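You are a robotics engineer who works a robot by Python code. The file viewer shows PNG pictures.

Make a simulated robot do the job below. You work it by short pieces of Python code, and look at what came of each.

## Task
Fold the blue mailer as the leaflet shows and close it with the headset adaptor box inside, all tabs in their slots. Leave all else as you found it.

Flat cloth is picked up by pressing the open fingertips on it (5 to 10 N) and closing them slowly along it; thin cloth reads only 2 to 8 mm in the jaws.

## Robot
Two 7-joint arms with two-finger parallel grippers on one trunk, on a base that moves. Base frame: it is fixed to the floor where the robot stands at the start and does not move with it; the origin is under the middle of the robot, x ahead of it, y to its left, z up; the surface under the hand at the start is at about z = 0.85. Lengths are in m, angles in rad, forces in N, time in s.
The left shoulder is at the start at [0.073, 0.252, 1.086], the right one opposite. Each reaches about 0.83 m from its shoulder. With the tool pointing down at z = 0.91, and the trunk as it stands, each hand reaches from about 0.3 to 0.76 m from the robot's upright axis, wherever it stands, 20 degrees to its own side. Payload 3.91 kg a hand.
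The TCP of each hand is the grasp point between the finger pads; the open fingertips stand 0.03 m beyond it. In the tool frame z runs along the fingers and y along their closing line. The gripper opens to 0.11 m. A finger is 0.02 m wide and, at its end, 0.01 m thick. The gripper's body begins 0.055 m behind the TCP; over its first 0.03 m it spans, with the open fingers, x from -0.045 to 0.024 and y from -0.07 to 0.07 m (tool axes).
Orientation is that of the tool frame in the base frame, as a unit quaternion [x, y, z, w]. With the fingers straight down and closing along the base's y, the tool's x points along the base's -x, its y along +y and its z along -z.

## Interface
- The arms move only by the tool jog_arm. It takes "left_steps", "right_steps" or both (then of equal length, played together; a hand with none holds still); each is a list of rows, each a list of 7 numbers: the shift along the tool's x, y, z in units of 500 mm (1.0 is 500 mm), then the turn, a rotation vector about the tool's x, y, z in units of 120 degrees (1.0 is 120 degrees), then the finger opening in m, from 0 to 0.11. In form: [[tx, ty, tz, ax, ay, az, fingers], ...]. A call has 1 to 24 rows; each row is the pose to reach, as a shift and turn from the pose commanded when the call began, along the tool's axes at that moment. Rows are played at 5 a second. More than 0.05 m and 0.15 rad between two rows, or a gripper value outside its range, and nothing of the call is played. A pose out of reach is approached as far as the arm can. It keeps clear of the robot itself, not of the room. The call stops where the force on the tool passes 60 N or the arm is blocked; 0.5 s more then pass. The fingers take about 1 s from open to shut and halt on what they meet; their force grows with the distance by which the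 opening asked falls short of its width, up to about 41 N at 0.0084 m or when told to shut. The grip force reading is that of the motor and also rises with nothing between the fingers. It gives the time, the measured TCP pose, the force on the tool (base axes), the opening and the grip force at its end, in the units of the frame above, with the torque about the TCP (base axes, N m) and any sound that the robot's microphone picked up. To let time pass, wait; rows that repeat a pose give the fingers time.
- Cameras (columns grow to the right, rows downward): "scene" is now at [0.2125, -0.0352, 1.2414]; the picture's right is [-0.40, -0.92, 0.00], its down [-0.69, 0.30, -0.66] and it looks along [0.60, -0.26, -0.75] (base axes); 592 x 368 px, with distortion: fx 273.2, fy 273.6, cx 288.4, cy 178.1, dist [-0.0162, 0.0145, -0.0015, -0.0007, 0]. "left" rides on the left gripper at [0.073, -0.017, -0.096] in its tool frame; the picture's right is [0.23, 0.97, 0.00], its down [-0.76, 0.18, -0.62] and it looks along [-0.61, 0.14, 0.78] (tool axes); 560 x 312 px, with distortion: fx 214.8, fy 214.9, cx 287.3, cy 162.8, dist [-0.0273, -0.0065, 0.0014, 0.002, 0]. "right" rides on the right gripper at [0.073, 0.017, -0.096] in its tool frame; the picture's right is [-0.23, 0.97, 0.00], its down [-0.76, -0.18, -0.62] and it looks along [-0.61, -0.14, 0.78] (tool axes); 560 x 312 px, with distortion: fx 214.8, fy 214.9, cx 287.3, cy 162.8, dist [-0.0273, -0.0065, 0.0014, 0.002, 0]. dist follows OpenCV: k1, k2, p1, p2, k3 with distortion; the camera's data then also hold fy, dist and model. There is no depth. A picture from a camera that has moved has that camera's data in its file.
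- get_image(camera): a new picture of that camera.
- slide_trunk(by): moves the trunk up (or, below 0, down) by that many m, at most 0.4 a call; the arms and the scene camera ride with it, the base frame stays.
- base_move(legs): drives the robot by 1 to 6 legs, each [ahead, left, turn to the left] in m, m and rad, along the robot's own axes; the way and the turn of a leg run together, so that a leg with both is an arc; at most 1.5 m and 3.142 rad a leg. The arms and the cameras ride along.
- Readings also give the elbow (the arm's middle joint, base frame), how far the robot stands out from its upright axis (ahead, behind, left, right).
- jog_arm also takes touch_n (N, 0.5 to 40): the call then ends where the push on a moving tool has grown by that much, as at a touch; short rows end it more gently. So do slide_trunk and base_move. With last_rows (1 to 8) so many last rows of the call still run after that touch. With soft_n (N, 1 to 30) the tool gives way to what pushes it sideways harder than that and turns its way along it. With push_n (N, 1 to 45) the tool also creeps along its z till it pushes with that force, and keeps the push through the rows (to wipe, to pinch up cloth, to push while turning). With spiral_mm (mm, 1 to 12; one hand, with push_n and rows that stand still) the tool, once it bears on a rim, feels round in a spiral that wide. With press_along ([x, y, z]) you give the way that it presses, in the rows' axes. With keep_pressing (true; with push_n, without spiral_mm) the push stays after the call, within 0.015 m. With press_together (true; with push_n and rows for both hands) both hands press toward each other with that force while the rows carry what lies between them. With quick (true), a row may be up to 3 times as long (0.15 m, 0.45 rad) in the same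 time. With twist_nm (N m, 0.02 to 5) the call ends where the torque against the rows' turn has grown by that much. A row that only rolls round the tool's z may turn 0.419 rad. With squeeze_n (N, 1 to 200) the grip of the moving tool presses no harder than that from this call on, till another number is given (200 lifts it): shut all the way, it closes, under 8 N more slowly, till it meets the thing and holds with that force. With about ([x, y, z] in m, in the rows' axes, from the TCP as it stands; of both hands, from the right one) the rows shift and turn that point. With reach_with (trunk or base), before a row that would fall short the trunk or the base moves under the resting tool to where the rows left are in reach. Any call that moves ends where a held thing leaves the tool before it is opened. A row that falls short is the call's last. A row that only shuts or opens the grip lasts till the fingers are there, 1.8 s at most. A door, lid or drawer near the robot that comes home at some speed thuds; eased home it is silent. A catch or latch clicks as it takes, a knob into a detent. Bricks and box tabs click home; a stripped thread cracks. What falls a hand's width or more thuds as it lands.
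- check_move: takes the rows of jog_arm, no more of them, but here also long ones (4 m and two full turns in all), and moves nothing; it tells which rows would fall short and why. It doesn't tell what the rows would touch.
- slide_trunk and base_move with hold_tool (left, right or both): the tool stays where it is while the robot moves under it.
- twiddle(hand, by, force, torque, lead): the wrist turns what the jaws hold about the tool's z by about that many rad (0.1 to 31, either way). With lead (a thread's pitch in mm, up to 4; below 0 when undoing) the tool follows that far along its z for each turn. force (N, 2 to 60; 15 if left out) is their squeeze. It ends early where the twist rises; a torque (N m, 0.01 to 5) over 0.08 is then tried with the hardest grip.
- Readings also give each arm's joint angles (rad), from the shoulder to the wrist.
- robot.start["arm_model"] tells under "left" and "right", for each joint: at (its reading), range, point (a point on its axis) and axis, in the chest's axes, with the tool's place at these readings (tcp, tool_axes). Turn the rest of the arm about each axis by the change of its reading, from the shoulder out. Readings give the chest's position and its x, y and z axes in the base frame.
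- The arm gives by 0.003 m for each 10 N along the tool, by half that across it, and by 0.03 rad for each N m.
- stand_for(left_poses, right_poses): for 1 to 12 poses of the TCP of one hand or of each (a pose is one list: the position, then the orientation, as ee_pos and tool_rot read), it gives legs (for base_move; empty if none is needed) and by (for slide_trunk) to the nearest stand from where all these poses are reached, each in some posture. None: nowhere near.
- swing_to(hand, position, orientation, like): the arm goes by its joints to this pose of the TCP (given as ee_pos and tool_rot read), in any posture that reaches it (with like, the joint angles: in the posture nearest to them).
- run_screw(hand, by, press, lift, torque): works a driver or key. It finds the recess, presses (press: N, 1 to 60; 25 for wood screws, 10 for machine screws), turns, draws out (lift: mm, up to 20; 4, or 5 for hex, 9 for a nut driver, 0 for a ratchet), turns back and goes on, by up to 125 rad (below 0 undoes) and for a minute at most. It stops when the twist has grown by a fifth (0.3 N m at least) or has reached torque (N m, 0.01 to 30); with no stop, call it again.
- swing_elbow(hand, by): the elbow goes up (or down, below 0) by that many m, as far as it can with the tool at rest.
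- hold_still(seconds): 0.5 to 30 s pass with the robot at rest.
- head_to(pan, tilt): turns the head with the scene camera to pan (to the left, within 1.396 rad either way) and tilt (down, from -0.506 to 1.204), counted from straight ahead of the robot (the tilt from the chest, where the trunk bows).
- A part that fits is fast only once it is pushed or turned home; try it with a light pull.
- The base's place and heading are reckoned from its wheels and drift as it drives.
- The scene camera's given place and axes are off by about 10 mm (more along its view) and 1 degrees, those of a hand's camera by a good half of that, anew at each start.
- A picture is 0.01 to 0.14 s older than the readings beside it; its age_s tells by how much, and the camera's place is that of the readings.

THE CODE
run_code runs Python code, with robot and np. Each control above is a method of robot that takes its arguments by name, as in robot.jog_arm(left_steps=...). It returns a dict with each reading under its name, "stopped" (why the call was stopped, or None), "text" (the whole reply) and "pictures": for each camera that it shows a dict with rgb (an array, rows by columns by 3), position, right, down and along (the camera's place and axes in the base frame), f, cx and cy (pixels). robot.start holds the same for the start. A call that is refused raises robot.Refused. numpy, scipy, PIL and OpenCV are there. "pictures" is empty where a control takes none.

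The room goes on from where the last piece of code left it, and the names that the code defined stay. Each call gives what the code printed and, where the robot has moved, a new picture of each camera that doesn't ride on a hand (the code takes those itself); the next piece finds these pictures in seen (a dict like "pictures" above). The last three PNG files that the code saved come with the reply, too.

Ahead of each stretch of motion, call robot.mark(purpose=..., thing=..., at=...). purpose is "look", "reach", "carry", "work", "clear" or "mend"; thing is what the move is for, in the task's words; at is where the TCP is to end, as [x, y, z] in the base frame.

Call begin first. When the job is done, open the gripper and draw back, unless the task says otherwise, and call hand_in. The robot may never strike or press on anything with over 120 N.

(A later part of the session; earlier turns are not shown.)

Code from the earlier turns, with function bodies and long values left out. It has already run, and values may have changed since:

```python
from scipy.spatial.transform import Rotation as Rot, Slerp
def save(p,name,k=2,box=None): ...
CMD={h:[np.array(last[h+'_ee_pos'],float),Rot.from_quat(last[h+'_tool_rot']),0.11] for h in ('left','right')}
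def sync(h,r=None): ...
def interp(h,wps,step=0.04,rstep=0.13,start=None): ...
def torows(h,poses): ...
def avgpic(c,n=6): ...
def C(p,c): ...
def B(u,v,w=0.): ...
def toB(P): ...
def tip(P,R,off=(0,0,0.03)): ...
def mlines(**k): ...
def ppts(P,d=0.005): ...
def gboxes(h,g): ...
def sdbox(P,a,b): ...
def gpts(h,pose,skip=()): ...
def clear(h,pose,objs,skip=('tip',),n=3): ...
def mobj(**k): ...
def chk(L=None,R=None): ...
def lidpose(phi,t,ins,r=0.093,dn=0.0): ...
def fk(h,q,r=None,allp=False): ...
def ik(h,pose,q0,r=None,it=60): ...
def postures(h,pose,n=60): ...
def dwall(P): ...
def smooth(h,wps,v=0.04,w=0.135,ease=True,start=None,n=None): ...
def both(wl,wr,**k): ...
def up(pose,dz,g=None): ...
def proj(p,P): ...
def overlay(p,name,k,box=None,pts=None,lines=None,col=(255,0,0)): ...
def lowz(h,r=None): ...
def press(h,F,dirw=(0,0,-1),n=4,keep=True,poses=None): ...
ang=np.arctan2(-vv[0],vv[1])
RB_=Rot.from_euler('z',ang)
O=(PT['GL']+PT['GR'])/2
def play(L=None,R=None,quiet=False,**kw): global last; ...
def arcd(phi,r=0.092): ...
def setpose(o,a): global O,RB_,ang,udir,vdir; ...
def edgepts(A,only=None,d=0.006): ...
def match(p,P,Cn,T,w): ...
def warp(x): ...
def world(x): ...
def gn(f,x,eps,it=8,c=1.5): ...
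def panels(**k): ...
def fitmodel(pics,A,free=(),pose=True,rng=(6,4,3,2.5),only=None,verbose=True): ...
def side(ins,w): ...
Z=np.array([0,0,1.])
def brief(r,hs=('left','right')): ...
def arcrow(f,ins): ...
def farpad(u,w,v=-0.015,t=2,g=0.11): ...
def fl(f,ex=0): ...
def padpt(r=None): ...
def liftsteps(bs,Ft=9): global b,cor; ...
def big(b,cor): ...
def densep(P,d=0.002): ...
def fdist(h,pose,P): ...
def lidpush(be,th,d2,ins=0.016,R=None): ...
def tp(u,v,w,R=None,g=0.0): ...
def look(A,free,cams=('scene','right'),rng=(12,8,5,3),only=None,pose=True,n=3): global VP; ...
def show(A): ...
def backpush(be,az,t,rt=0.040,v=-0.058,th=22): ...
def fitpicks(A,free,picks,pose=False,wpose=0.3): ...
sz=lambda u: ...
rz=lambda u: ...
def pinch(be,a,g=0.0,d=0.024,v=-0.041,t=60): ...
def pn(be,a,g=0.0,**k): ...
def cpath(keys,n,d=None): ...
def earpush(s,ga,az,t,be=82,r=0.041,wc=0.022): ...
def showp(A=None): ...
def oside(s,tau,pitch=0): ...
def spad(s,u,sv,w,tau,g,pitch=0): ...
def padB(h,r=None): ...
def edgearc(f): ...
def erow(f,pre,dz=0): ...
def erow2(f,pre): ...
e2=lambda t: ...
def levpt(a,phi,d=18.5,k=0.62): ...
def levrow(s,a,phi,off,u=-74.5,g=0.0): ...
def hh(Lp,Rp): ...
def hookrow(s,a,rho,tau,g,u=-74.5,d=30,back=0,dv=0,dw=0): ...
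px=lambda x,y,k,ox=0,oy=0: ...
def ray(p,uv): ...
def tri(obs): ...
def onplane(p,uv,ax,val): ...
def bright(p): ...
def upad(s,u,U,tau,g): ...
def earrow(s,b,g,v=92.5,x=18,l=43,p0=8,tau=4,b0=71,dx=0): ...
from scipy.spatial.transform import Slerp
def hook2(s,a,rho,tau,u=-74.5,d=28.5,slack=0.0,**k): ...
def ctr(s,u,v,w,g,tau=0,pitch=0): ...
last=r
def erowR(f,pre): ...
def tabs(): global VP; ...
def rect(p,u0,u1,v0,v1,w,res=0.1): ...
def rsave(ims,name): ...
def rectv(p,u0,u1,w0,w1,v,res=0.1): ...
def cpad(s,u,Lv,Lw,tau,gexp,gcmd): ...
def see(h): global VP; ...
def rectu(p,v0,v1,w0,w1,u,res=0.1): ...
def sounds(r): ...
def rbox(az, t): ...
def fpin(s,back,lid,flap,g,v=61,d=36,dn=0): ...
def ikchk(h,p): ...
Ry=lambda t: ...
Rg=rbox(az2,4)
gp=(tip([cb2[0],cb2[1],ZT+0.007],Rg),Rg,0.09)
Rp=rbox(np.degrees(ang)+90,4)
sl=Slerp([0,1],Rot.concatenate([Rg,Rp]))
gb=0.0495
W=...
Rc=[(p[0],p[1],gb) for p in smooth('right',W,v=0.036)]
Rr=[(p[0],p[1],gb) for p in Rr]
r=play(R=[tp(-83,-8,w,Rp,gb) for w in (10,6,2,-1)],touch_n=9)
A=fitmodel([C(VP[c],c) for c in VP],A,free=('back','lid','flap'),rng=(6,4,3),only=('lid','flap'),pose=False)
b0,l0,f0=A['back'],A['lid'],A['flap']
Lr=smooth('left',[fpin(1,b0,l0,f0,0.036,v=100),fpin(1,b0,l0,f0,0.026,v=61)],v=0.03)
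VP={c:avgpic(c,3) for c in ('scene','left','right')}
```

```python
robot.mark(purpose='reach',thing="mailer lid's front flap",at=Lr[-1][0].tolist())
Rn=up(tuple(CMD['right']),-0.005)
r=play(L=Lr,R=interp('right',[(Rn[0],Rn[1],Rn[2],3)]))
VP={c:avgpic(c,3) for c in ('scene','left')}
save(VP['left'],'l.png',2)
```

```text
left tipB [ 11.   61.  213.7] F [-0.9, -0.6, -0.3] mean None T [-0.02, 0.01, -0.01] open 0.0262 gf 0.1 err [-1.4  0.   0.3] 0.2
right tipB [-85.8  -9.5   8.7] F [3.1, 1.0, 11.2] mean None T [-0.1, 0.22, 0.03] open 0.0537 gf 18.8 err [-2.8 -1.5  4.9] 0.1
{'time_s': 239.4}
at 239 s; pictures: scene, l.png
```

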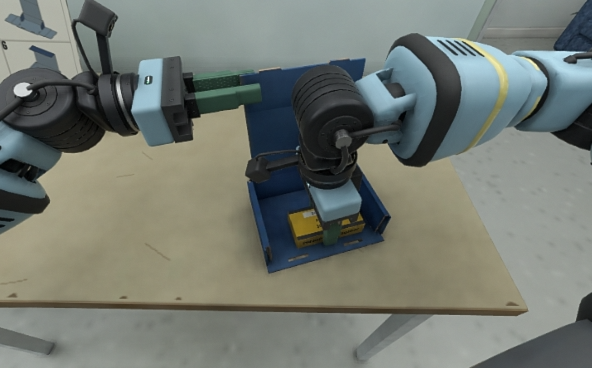

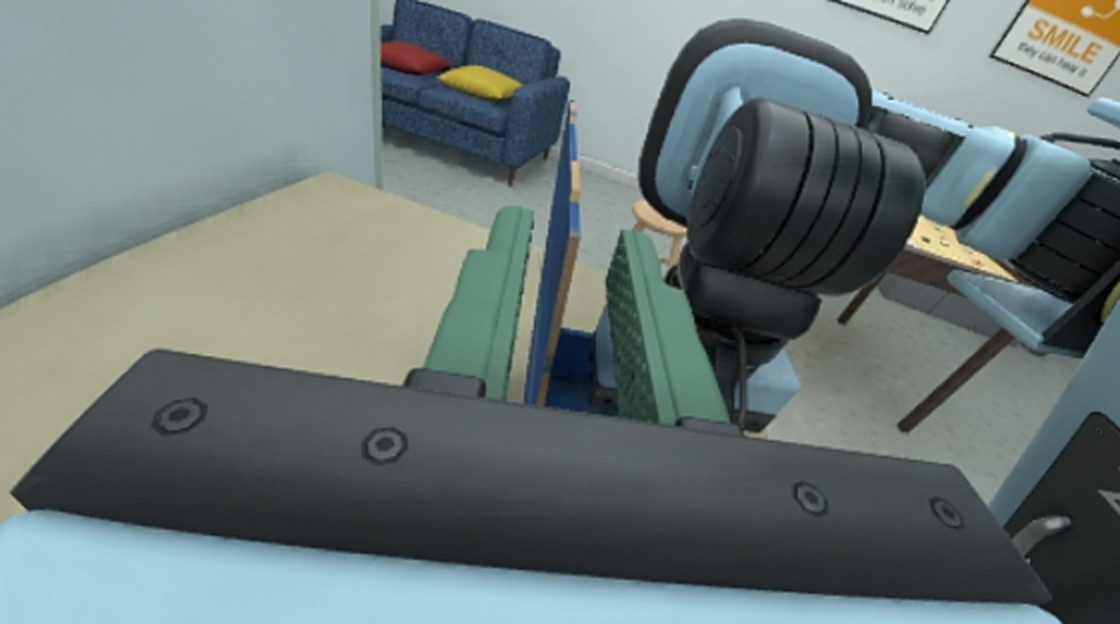

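```python
O_keep,ang_keep=O.copy(),ang
A1=fitmodel([C(VP[c],c) for c in ('scene','left')],A,free=('back','lid','flap'),pose=False,rng=(8,5,3))
show(A1)
Rnow=(np.array(last['right_ee_pos']),Rot.from_quat(last['right_tool_rot']),0.054)
for (b,l,f) in [(82,3,2),(80,-5,20),(79,-11,45),(79,-11,70),(79,-11,90),(79,-11,110),(79,-11,130),(79,-11,145)]:
    p=fpin(1,b,l,f,0.002)
    Aa={**A,'back':b,'lid':l,'flap':f}; ob=mobj(**Aa)
    print((b,l,f),(toB(p[0]+p[1].apply([0,0,.03]))*1000).round(0),'hh',round(hh(p,Rnow)),'R-vs-card',clear('right',Rnow,{k:ob[k] for k in ('lid','flap')},skip=(),n=1),'L-vs-lid',clear('left',p,{k:ob[k] for k in ('lid','back','wL','sL')},skip=(),n=2))
```

```text
fit d(mm,mm,deg) [0. 0. 0.] {'back': 86.0, 'lid': -0.3, 'flap': 4.4} n [160, 115] rms 1.48 O [ 0.5075 -0.15    0.8498] -2.63
(82, 3, 2) [ 19.  61. 213.] hh 32 R-vs-card [(24, 'body', 'lid')] L-vs-lid [(24, 'fin+', 'lid'), (24, 'fin-', 'lid')]
(80, -5, 20) [ 37.  61. 209.] hh 33 R-vs-card [(31, 'body', 'lid')] L-vs-lid [(24, 'fin+', 'lid'), (24, 'fin-', 'lid')]
(79, -11, 45) [ 41.  61. 201.] hh 35 R-vs-card [(36, 'body', 'lid')] L-vs-lid [(24, 'fin+', 'lid'), (24, 'fin-', 'lid')]
(79, -11, 70) [ 29.  61. 192.] hh 33 R-vs-card [(36, 'body', 'lid')] L-vs-lid [(24, 'fin+', 'lid'), (24, 'fin-', 'lid')]
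(79, -11, 90) [ 22.  61. 182.] hh 37 R-vs-card [(33, 'body', 'flap')] L-vs-lid [(24, 'fin+', 'lid'), (24, 'fin-', 'lid')]
(79, -11, 110) [ 19.  61. 169.] hh 43 R-vs-card [(19, 'body', 'flap')] L-vs-lid [(17, 'fin+', 'lid'), (21, 'tip+', 'lid')]
(79, -11, 130) [ 21.  61. 157.] hh 43 R-vs-card [(19, 'body', 'flap')] L-vs-lid [(8, 'fin+', 'lid'), (13, 'tip+', 'lid')]
(79, -11, 145) [ 25.  61. 148.] hh 37 R-vs-card [(25, 'body', 'flap')] L-vs-lid [(2, 'fin+', 'lid'), (6, 'tip+', 'lid')]
at 239 s; pictures: a.png, b.png
```

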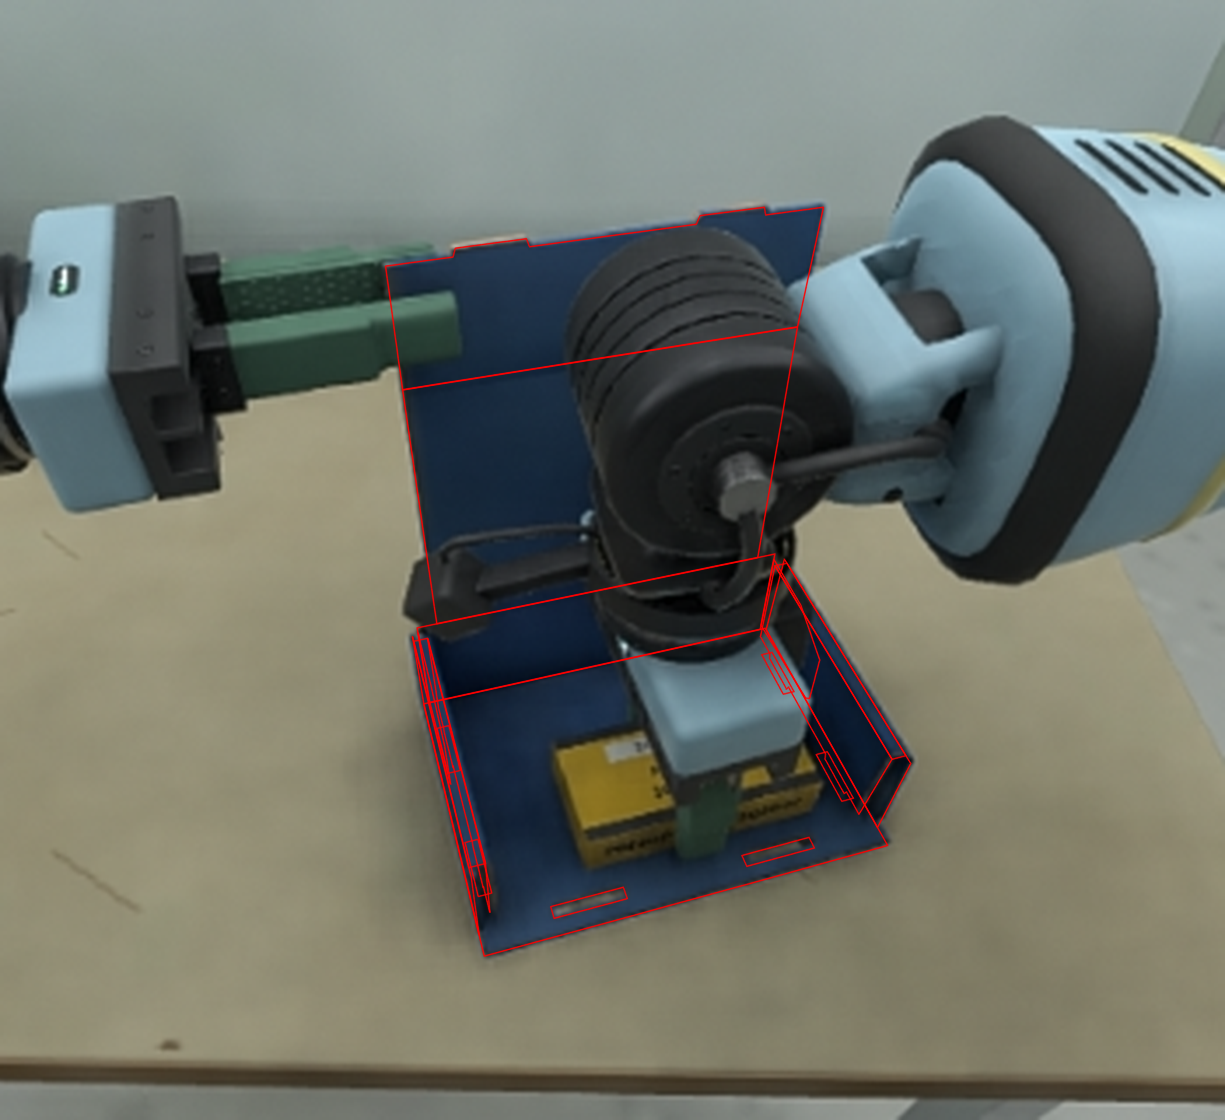

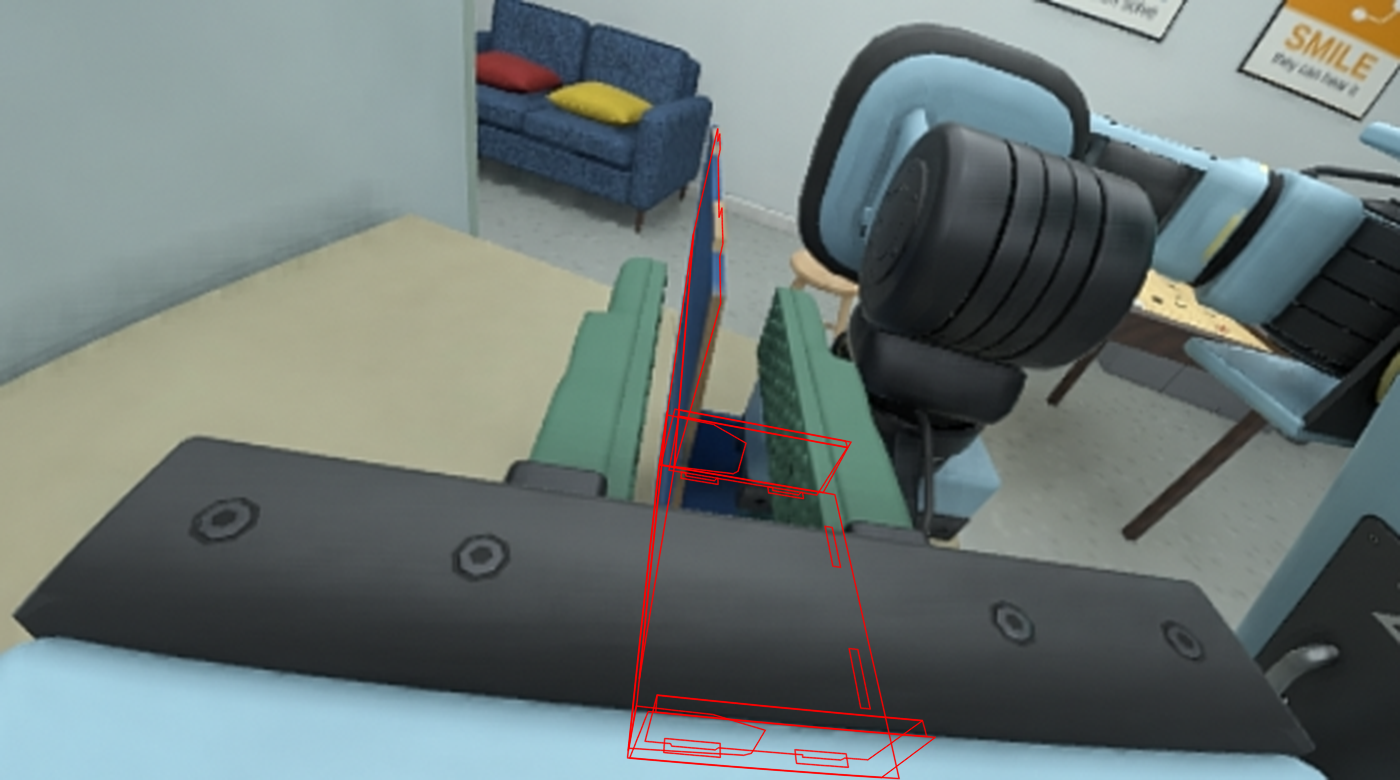

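```python
A=A1; b0,l0,f0=85.0,1.5,2.5
p0=fpin(1,b0,l0,f0,0.0); print((toB(p0[0]+p0[1].apply([0,0,.03]))*1000).round(1))
pe=fpin(1,81,-13,60,0.0)
robot.mark(purpose='work',thing="mailer lid's front flap",at=pe[0].tolist())
r=play(L=[p0])
def fpath(a,b,n,g=0.0,**k):
    return [fpin(1,*(np.array(a,float)+(np.array(b,float)-np.array(a,float))*t),g,**k) for t in np.linspace(0,1,n+1)[1:]]
r=play(L=fpath((b0,l0,f0),(81,-13,60),7)); brief(r,('right',))
VP={c:avgpic(c,3) for c in ('scene','left')}
A={**A,'back':81,'lid':-13,'flap':60}; show(A)
```

```text
[ 11.8  61.  213.6]
left tipB [ 10.8  61.2 213.8] F [-0.7, -0.4, 0.7] mean None T [-0.06, 0.06, 0.16] open 0.0015 gf 41.1 err [-1.1  0.2  0.2] 0.2
{'time_s': 240.1}
left tipB [ 30.5  61.7 196.1] F [-2.2, -0.1, -0.4] mean None T [0.04, 0.32, 0.06] open 0.0015 gf 41.0 err [-1.   0.7 -0.6] 0.5
{'time_s': 241.9}
right tipB [-85.8  -9.5   8.7] F [3.7, 0.5, 10.4] mean None T [-0.07, 0.16, 0.03] open 0.0537 gf 18.7 err [-2.8 -1.5  4.9] 0.1
{'time_s': 241.9}
at 242 s; pictures: scene, a.png, b.png
```

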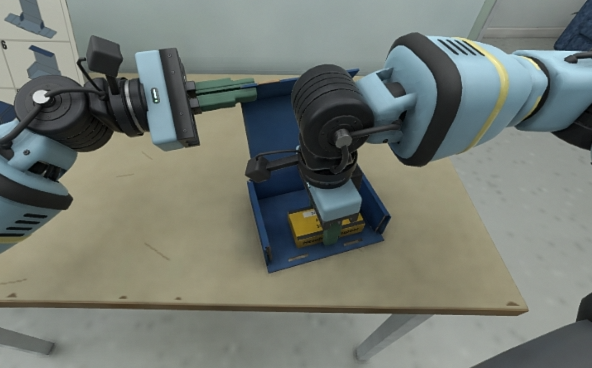

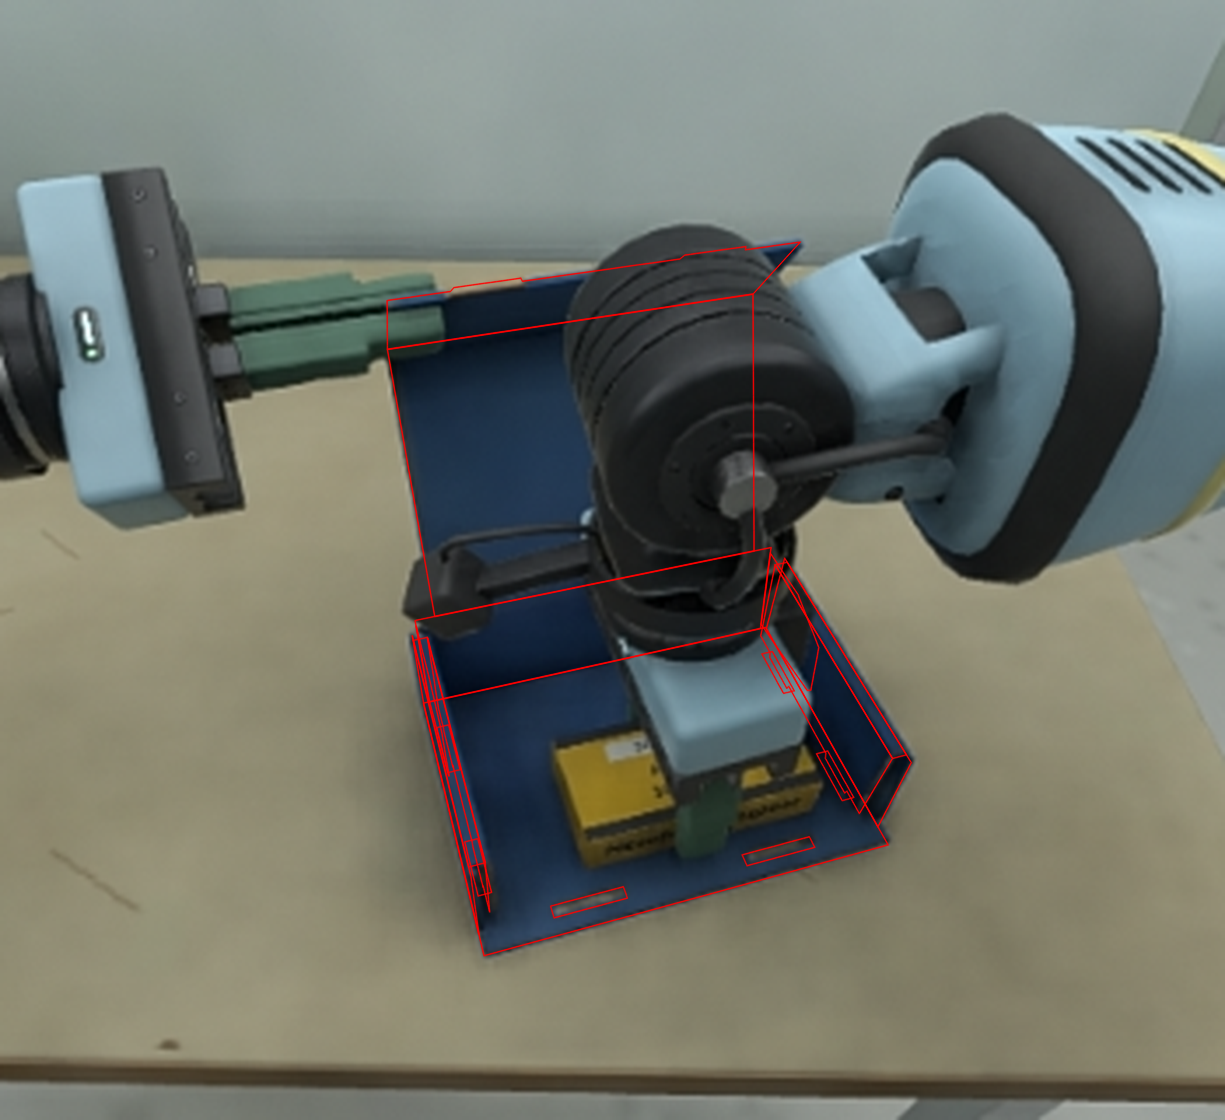

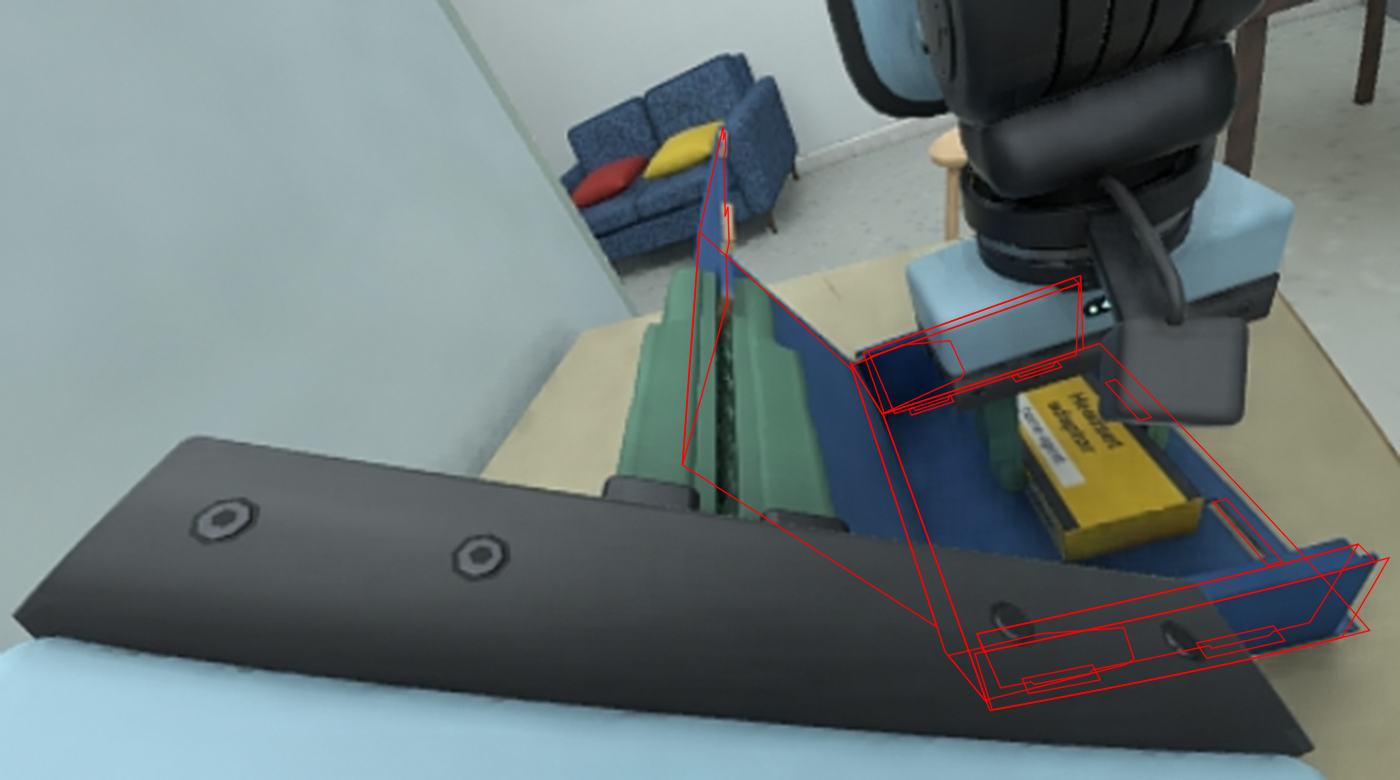

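```python
pe=fpin(1,81,-13,140,0.0)
robot.mark(purpose='work',thing="mailer lid's front flap",at=pe[0].tolist())
P=fpath((81,-13,60),(81,-13,140),11); chk(L=P)
r=play(L=P); brief(r,('right',))
def cmom(r,b,l,f,d=36):
    F=RB_.inv().apply(r.get('left_mean force') or r['left_wrist_force']); T=RB_.inv().apply(r['left_ft_torque']); e=e2(b+l+f)*d/1000
    return round(T[1]+e[1]*F[0]-e[0]*F[2],3)
print('crease moment',cmom(r,81,-13,140))
VP={c:avgpic(c,3) for c in ('scene','left')}
A={**A,'back':81,'lid':-13,'flap':140}; show(A)
```

```text
every row is in reach
left tipB [ 19.8  59.9 150.1] F [-2.6, -3.3, -0.3] mean None T [0.02, 0.18, -0.09] open 0.0018 gf 40.7 err [-2.  -1.1 -1.2] 0.3
{'time_s': 244.4}
right tipB [-85.5  -9.3   8.6] F [2.8, 0.9, 9.6] mean None T [0.03, 0.04, -0.03] open 0.0537 gf 18.7 err [-2.5 -1.3  4.8] 0.2
{'time_s': 244.4}
crease moment 0.213
at 244 s; pictures: scene, a.png, b.png
```

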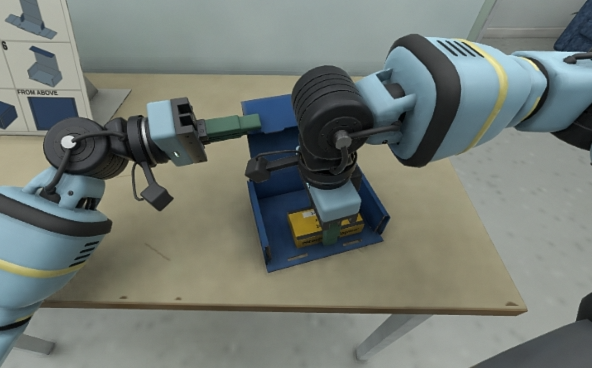

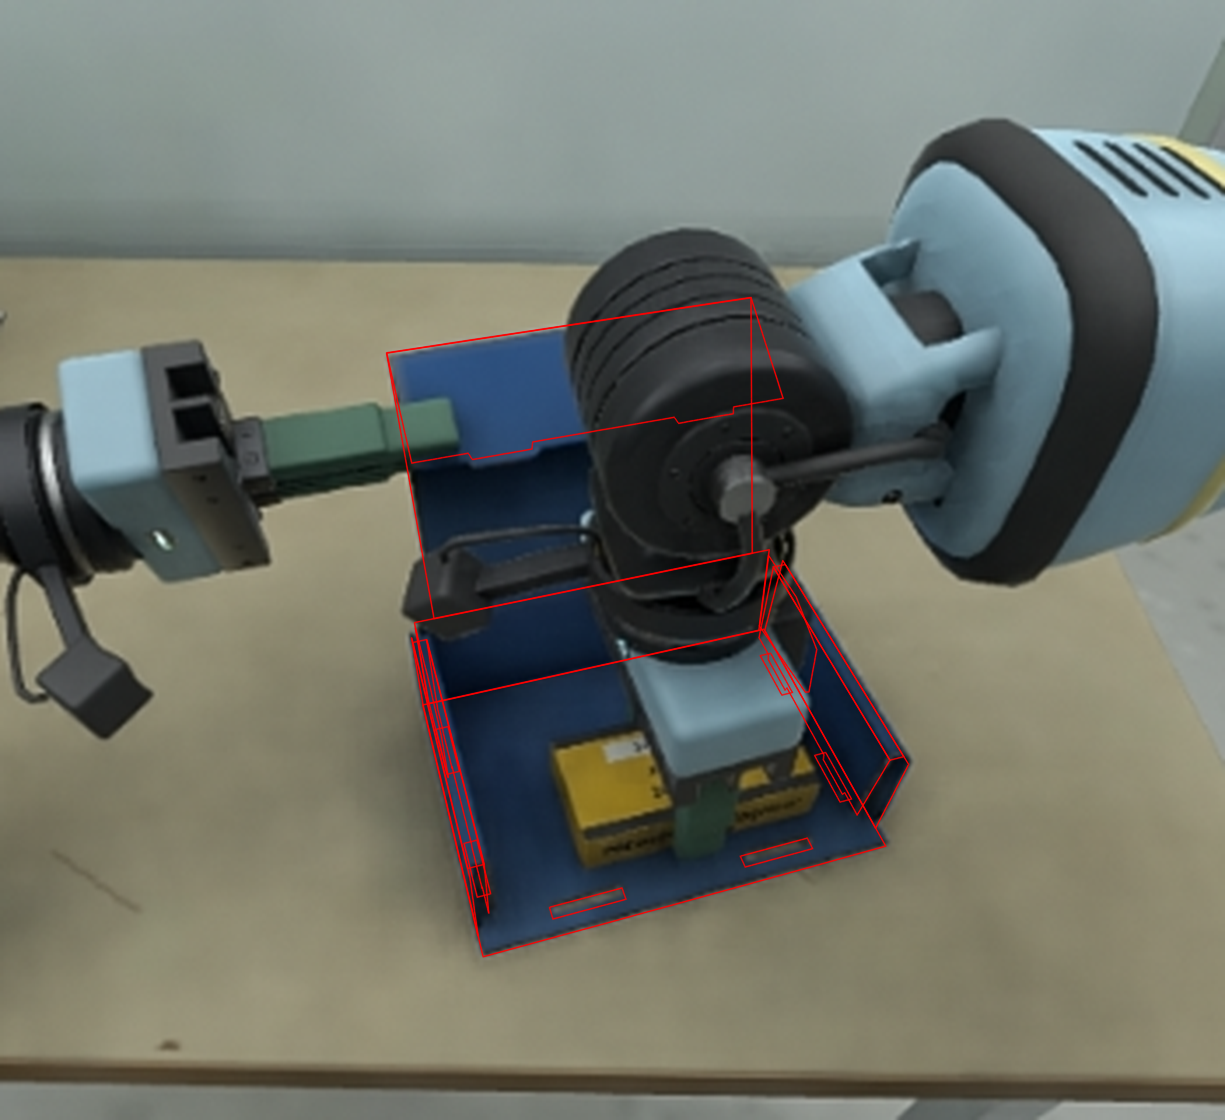

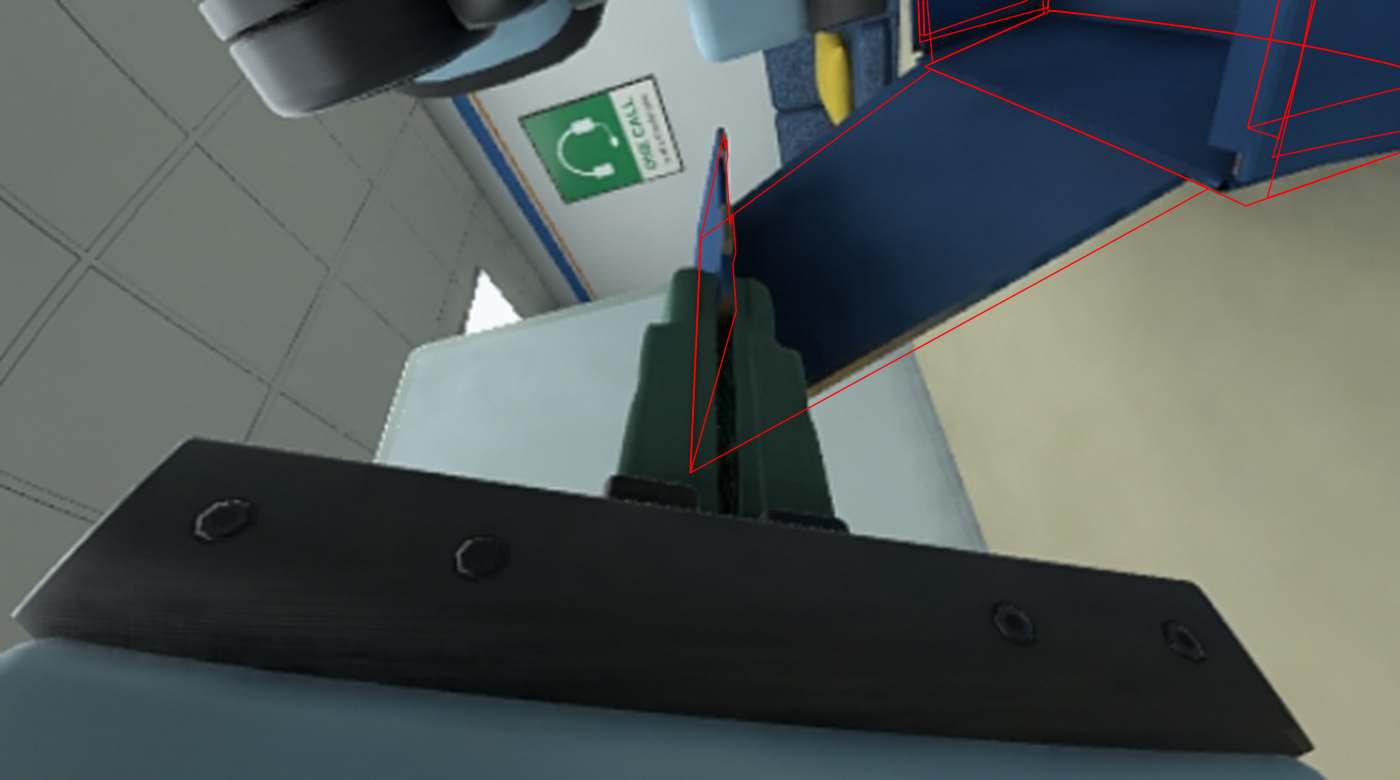

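```python
g=robot.get_image(camera='left'); print([k for k in g.keys()])
def hook(el,flap=90,a=46,dn=28,v=0,off=0.0,cl=0.0,back=90,tau=None):
    # el: lid elevation (deg). fingertips' inner edges on lid (a behind crease) and flap (dn below crease); off: stand-off along -z; cl: clearance from both faces
    ph=180-el; P=np.array([-1,1])+53.5*e2(back)+123.5*e2(ph)
    U=P-a*e2(ph)+(1.05+cl)*e2(ph-90); Lw=P+dn*e2(ph+flap)+(1.05+cl)*e2(ph+flap-90)
    y2=(U-Lw); g=np.linalg.norm(y2); y2/=g; z2=np.array([y2[1],-y2[0]]); M=(U+Lw)/2-off*z2
    y=np.array([y2[0],0,y2[1]]); z=np.array([z2[0],0,z2[1]]); R=RB_*Rot.from_matrix(np.c_[np.cross(y,z),y,z])
    return (tip(B(M[0]/1000,v/1000,M[1]/1000),R),R,g/1000)
for el in (45,30,15,0,-3):
    p=hook(el); print(el,p[0].round(3),'x',p[1].apply([1,0,0]).round(2),'z',p[1].apply([0,0,1]).round(2),round(p[2],4))
Rup=up(tuple(CMD['right']),0.215)
seq=[Rup,hook(45,off=70),hook(45)]+[hook(e) for e in (35,25,15,8,0,-4)]
print(robot.check_move(right_steps=torows('right',seq))['text'])
print(last['right_elbow'] if 'right_elbow' in last else [k for k in last])
```

```text
['stopped', 'text', 'taken', 'pictures']
45 [ 0.433 -0.147  0.995] x [ 0.05  1.   -0.  ] z [-0.23  0.01 -0.97] 0.0553
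30 [ 0.411 -0.146  0.973] x [0.05 1.   0.  ] z [ 0.03 -0.   -1.  ] 0.0553
15 [ 0.397 -0.145  0.946] x [0.05 1.   0.  ] z [ 0.29 -0.01 -0.96] 0.0553
0 [ 0.39  -0.145  0.916] x [ 0.05  1.   -0.  ] z [ 0.52 -0.02 -0.85] 0.0553
-3 [ 0.389 -0.145  0.91 ] x [0.05 1.   0.  ] z [ 0.57 -0.03 -0.82] 0.0553
right hand would fall short: row 8, 9 (row 8: joint 4 at its end (1 is at the shoulder); short by 0.009 m and 0.087 rad; the last pose is in reach with the trunk moved by 0.1 m; with reach_with the robot looks for a place from which the rows are in reach)
[0.3506, -0.4379, 1.0834]
at 244 s; pictures: scene
```

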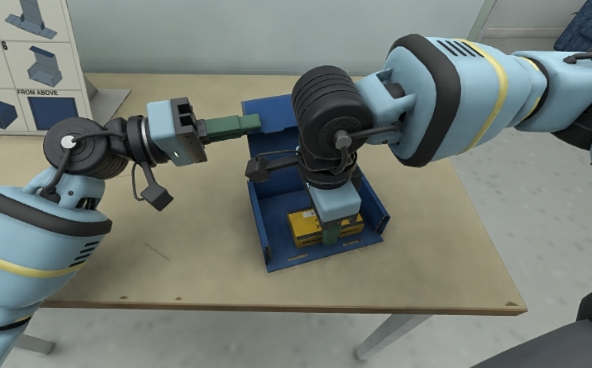

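```python
print(last['trunk travel left (down, up)'], last['chest position'])
for a,dn,v in ((46,28,8),(50,24,0),(50,24,8),(52,22,0),(52,22,8),(56,22,0),(48,20,5)):
    H=lambda e,**k: hook(e,a=a,dn=dn,v=v,**k)
    base=[Rup,H(45,off=70),H(45)]+[H(e) for e in (35,25,15,8,0,-1.5)]
    res=[]
    for extra in ([],[up(H(-1.5),-0.015)],[H(-4)],[H(-7)]):
        t=robot.check_move(right_steps=torows('right',base+extra))['text']; res.append('ok' if t.startswith('every') else t[29:110])
    print((a,dn,v),'tau',round(np.degrees(np.arctan2(dn+1,a+1)),1),res)
```

```text
[-0.35, 0.164] [0.0551, -0.0004, 1.0978]
(46, 28, 8) tau 31.7 ['row 8, 9 (row 8: joint 4 at its end (1 is at the shoulder); short by 0.007 m and ', 'row 8, 9, 10 (row 8: joint 4 at its end (1 is at the shoulder); short by 0.007 m ', 'row 8, 9, 10 (row 8: joint 4 at its end (1 is at the shoulder); short by 0.007 m ', 'row 8, 9, 10 (row 8: joint 4 at its end (1 is at the shoulder); short by 0.007 m ']
(50, 24, 0) tau 26.1 ['ok', 'ok', 'row 10 (row 10: joint 4 at its end (1 is at the shoulder); short by 0.005 m and 0', 'row 10 (row 10: joint 4 at its end (1 is at the shoulder); short by 0.011 m and 0']
(50, 24, 8) tau 26.1 ['ok', 'ok', 'ok', 'row 10 (row 10: joint 4 at its end (1 is at the shoulder); short by 0.008 m and 0']
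(52, 22, 0) tau 23.5 ['ok', 'ok', 'ok', 'row 10 (row 10: joint 4 at its end (1 is at the shoulder); short by 0.005 m and 0']
(52, 22, 8) tau 23.5 ['ok', 'ok', 'ok', 'ok']
(56, 22, 0) tau 22.0 ['ok', 'ok', 'ok', 'ok']
(48, 20, 5) tau 23.2 ['ok', 'ok', 'ok', 'row 10 (row 10: joint 4 at its end (1 is at the shoulder); short by 0.004 m and 0']
at 244 s; pictures: scene
```

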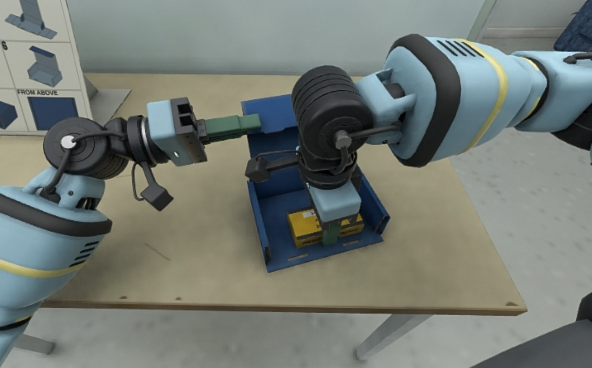

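```python
H=lambda e,**k: hook(e,**{**dict(a=52,dn=22,v=5),**k})
pe=fpin(1,82,-13,88,0.0)
robot.mark(purpose='work',thing="mailer lid's front flap",at=pe[0].tolist())
P=fpath((81,-13,140),(81,-13,147),1); P+=P[-1:]+fpath((81,-13,147),(82,-13,88),8)
r=play(L=P); print('crease moment',cmom(r,82,-13,88)); brief(r,('right',))
VP={c:avgpic(c,3) for c in ('scene','left')}
A={**A,'back':82,'lid':-13,'flap':88}; show(A)
Rc=tuple(CMD['right']); R1=(Rc[0]+[0,0,0.005],Rc[1],0.07)
ob=mobj(**A)
for dz in (0.02,0.05,0.08,0.11,0.14,0.17,0.2):
    p=up(R1,dz); print(dz,round(hh(tuple(CMD['left']),p)),clear('right',p,{k:ob[k] for k in ('lid','flap')},skip=(),n=1))
```

```text
left tipB [ 20.8  60.1 150.2] F [-2.4, -1.0, 0.7] mean None T [0.2, 0.12, -0.26] open 0.0018 gf 40.9 err [  3.7  -0.9 -33. ] 53.3
{'time_s': 244.9}
crease moment 0.119
right tipB [-85.4  -9.2   8.6] F [2.9, 3.0, 10.0] mean None T [-0.14, 0.14, -0.08] open 0.0537 gf 18.8 err [-2.4 -1.2  4.8] 0.2
{'time_s': 244.9}
0.02 35 [(16, 'body', 'flap')]
0.05 36 [(13, 'body', 'flap')]
0.08 40 [(13, 'body', 'flap')]
0.11 46 [(20, 'body', 'flap')]
0.14 58 [(37, 'fin+', 'flap')]
0.17 63 [(39, 'fin+', 'flap')]
0.2 74 [(47, 'tip+', 'flap')]
at 245 s; pictures: scene, a.png, b.png
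```

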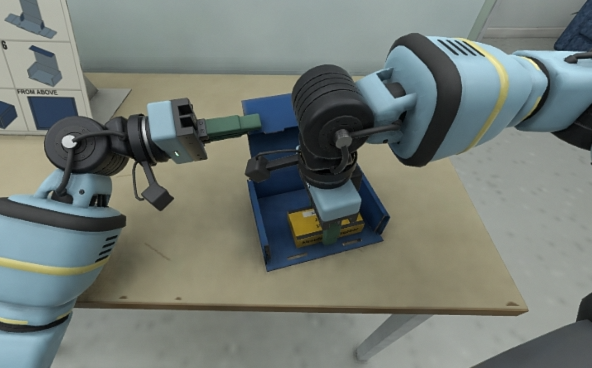

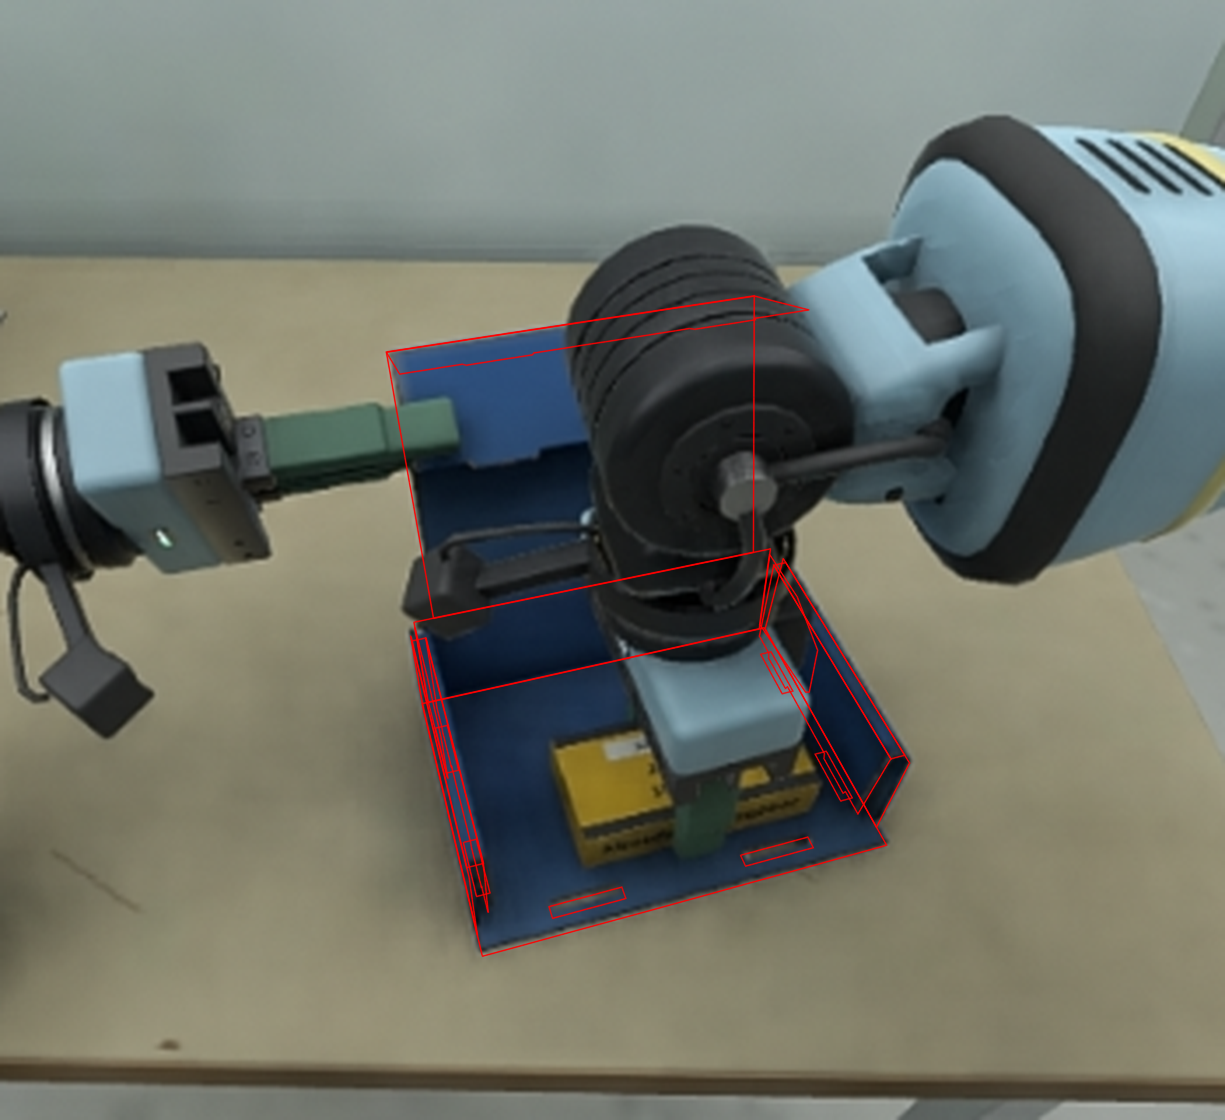

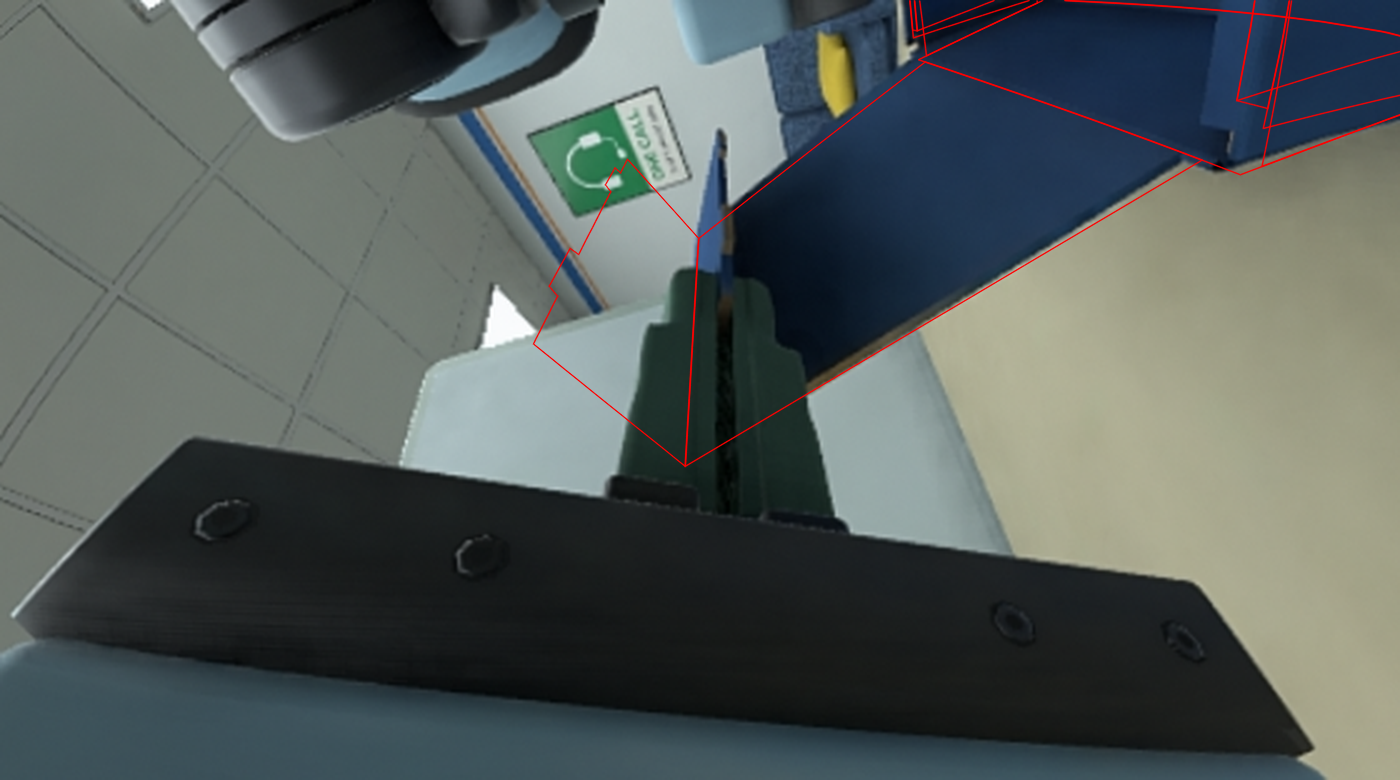

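```python
print(last['text'])
print(last['left_joints'] if 'left_joints' in last else [k for k in last])
print([ (j['range']) for j in robot.start['arm_model']['left']['joints']] if 'joints' in robot.start['arm_model']['left'] else robot.start['arm_model']['left'])
```

```text
time_s: 244.9
left_ee_pos: [0.5329, -0.061, 1.0001]
left_tool_rot: [-0.206, -0.678, 0.686, -0.163]
left_wrist_force: [-2.4, -1.0, 0.7]
left_ft_torque: [0.2, 0.12, -0.26]
left_opening: 0.0018
left_finger_force: 40.9
left_joint angles: [1.253, 0.089, -0.478, 1.576, -1.436, 1.145, -3.009]
left_elbow: [0.3106, 0.2656, 0.8516]
left hand out of reach, approached as far as the arm can: row 1 (row 1: joint 7 at its end (1 is at the shoulder); short by 0.003 m and 0.07 rad)
right_ee_pos: [0.4219, -0.1532, 0.8883]
right_tool_rot: [0.724, 0.689, -0.025, 0.024]
right_wrist_force: [2.9, 3.0, 10.0]
right_ft_torque: [-0.14, 0.14, -0.08]
right_opening: 0.0537
right_finger_force: 18.8
right_joint angles: [2.096, 0.686, -1.581, 2.11, -1.595, 1.628, -0.096]
right_elbow: [0.352, -0.4425, 1.0817]
left joints allow a turn about the tool's z of: [0.0, -6.283]
trunk travel left (down, up): [-0.35, 0.164]
robot x, y, heading: [-0.0011, 0.0026, -0.0]
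stands out: [0.598, 0.307, 0.334, 0.502]
chest position: [0.0559, -0.0008, 1.0963]
chest axes: [[0.8593, 0.0004, -0.5114], [-0.0001, 1.0, 0.0006], [0.5114, -0.0005, 0.8593]]
head pan, tilt: [-0.332, 0.88]
['stopped', 'text', 'time_s', 'left_ee_pos', 'left_tool_rot', 'left_wrist_force', 'left_ft_torque', 'left_opening', 'left_finger_force', 'left_joint angles', 'left_elbow', 'left hand out of reach, approached as far as the arm can', 'right_ee_pos', 'right_tool_rot', 'right_wrist_force', 'right_ft_torque', 'right_opening', 'right_finger_force', 'right_joint angles', 'right_elbow', "left joints allow a turn about the tool's z of", 'trunk travel left (down, up)', 'robot x, y, heading', 'stands out', 'chest position', 'chest axes', 'head pan, tilt', 'pictures']
{'at': [2.34084, 0.17122, -1.18997, 1.83539, -1.22016, 1.90136, -1.3734], 'range': [[-1.15192, 2.96706], [-0.40143, 2.56563], [-2.56563, 2.56563], [0.03491, 2.51327], [-2.86234, 2.86234], [-2.00713, 2.00713], [-3.00197, 3.00197]], 'point': [[0.02, 0.182, 0.0], [0.02, 0.252, 0.0], [0.0906, 0.269, 0.0685], [0.251, 0.2812, 0.2396], [0.2384, 0.1878, 0.2806], [0.1705, -0.0059, 0.3191], [0.1986, -0.0059, 0.2718]], 'axis': [[0.0, -1.0, 0.0], [-0.6962, 0.0, 0.7178], [-0.7073, -0.1703, -0.686], [0.6918, -0.3663, -0.6223], [0.3252, 0.9275, -0.1845], [0.8431, -0.196, 0.5007], [-0.5106, 0.0, 0.8598]], 'slides': [False, False, False, False, False, False, False], 'tcp': [0.2675, -0.0059, 0.1557], 'tool_axes': [[-0.8598, -0.0001, -0.5106], [-0.0001, 1.0, -0.0001], [0.5106, 0.0, -0.8598]]}
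at 245 s; pictures: none, as the robot has not moved
```

```python
sync('left')
pe=fpin(1,82,-13,90,0.0)
robot.mark(purpose='work',thing="mailer lid's front flap",at=pe[0].tolist())
P=fpath((81,-13,141),(82,-13,90),7); chk(L=P)
r=play(L=P); print('crease moment',cmom(r,82,-13,90)); brief(r,('right',)); print(r['left_joint angles'])
VP={c:avgpic(c,3) for c in ('scene','left')}
A={**A,'back':82,'lid':-13,'flap':90}; show(A)
```

```text
every row is in reach
left tipB [ 17.9  62.9 180.7] F [-1.6, -0.2, 0.1] mean None T [0.08, 0.2, -0.31] open 0.0018 gf 41.0 err [ 0.7  1.9 -1.6] 0.4
{'time_s': 246.8}
crease moment 0.186
right tipB [-83.5  -8.    9.5] F [2.5, 1.4, 10.6] mean None T [-0.06, 0.08, 0.21] open 0.0537 gf 19.1 err [-0.5 -0.1  5.7] 0.3
{'time_s': 246.8}
[1.3, 0.119, -0.499, 1.634, -1.433, 1.096, -2.025]
at 247 s; pictures: scene, a.png, b.png
```

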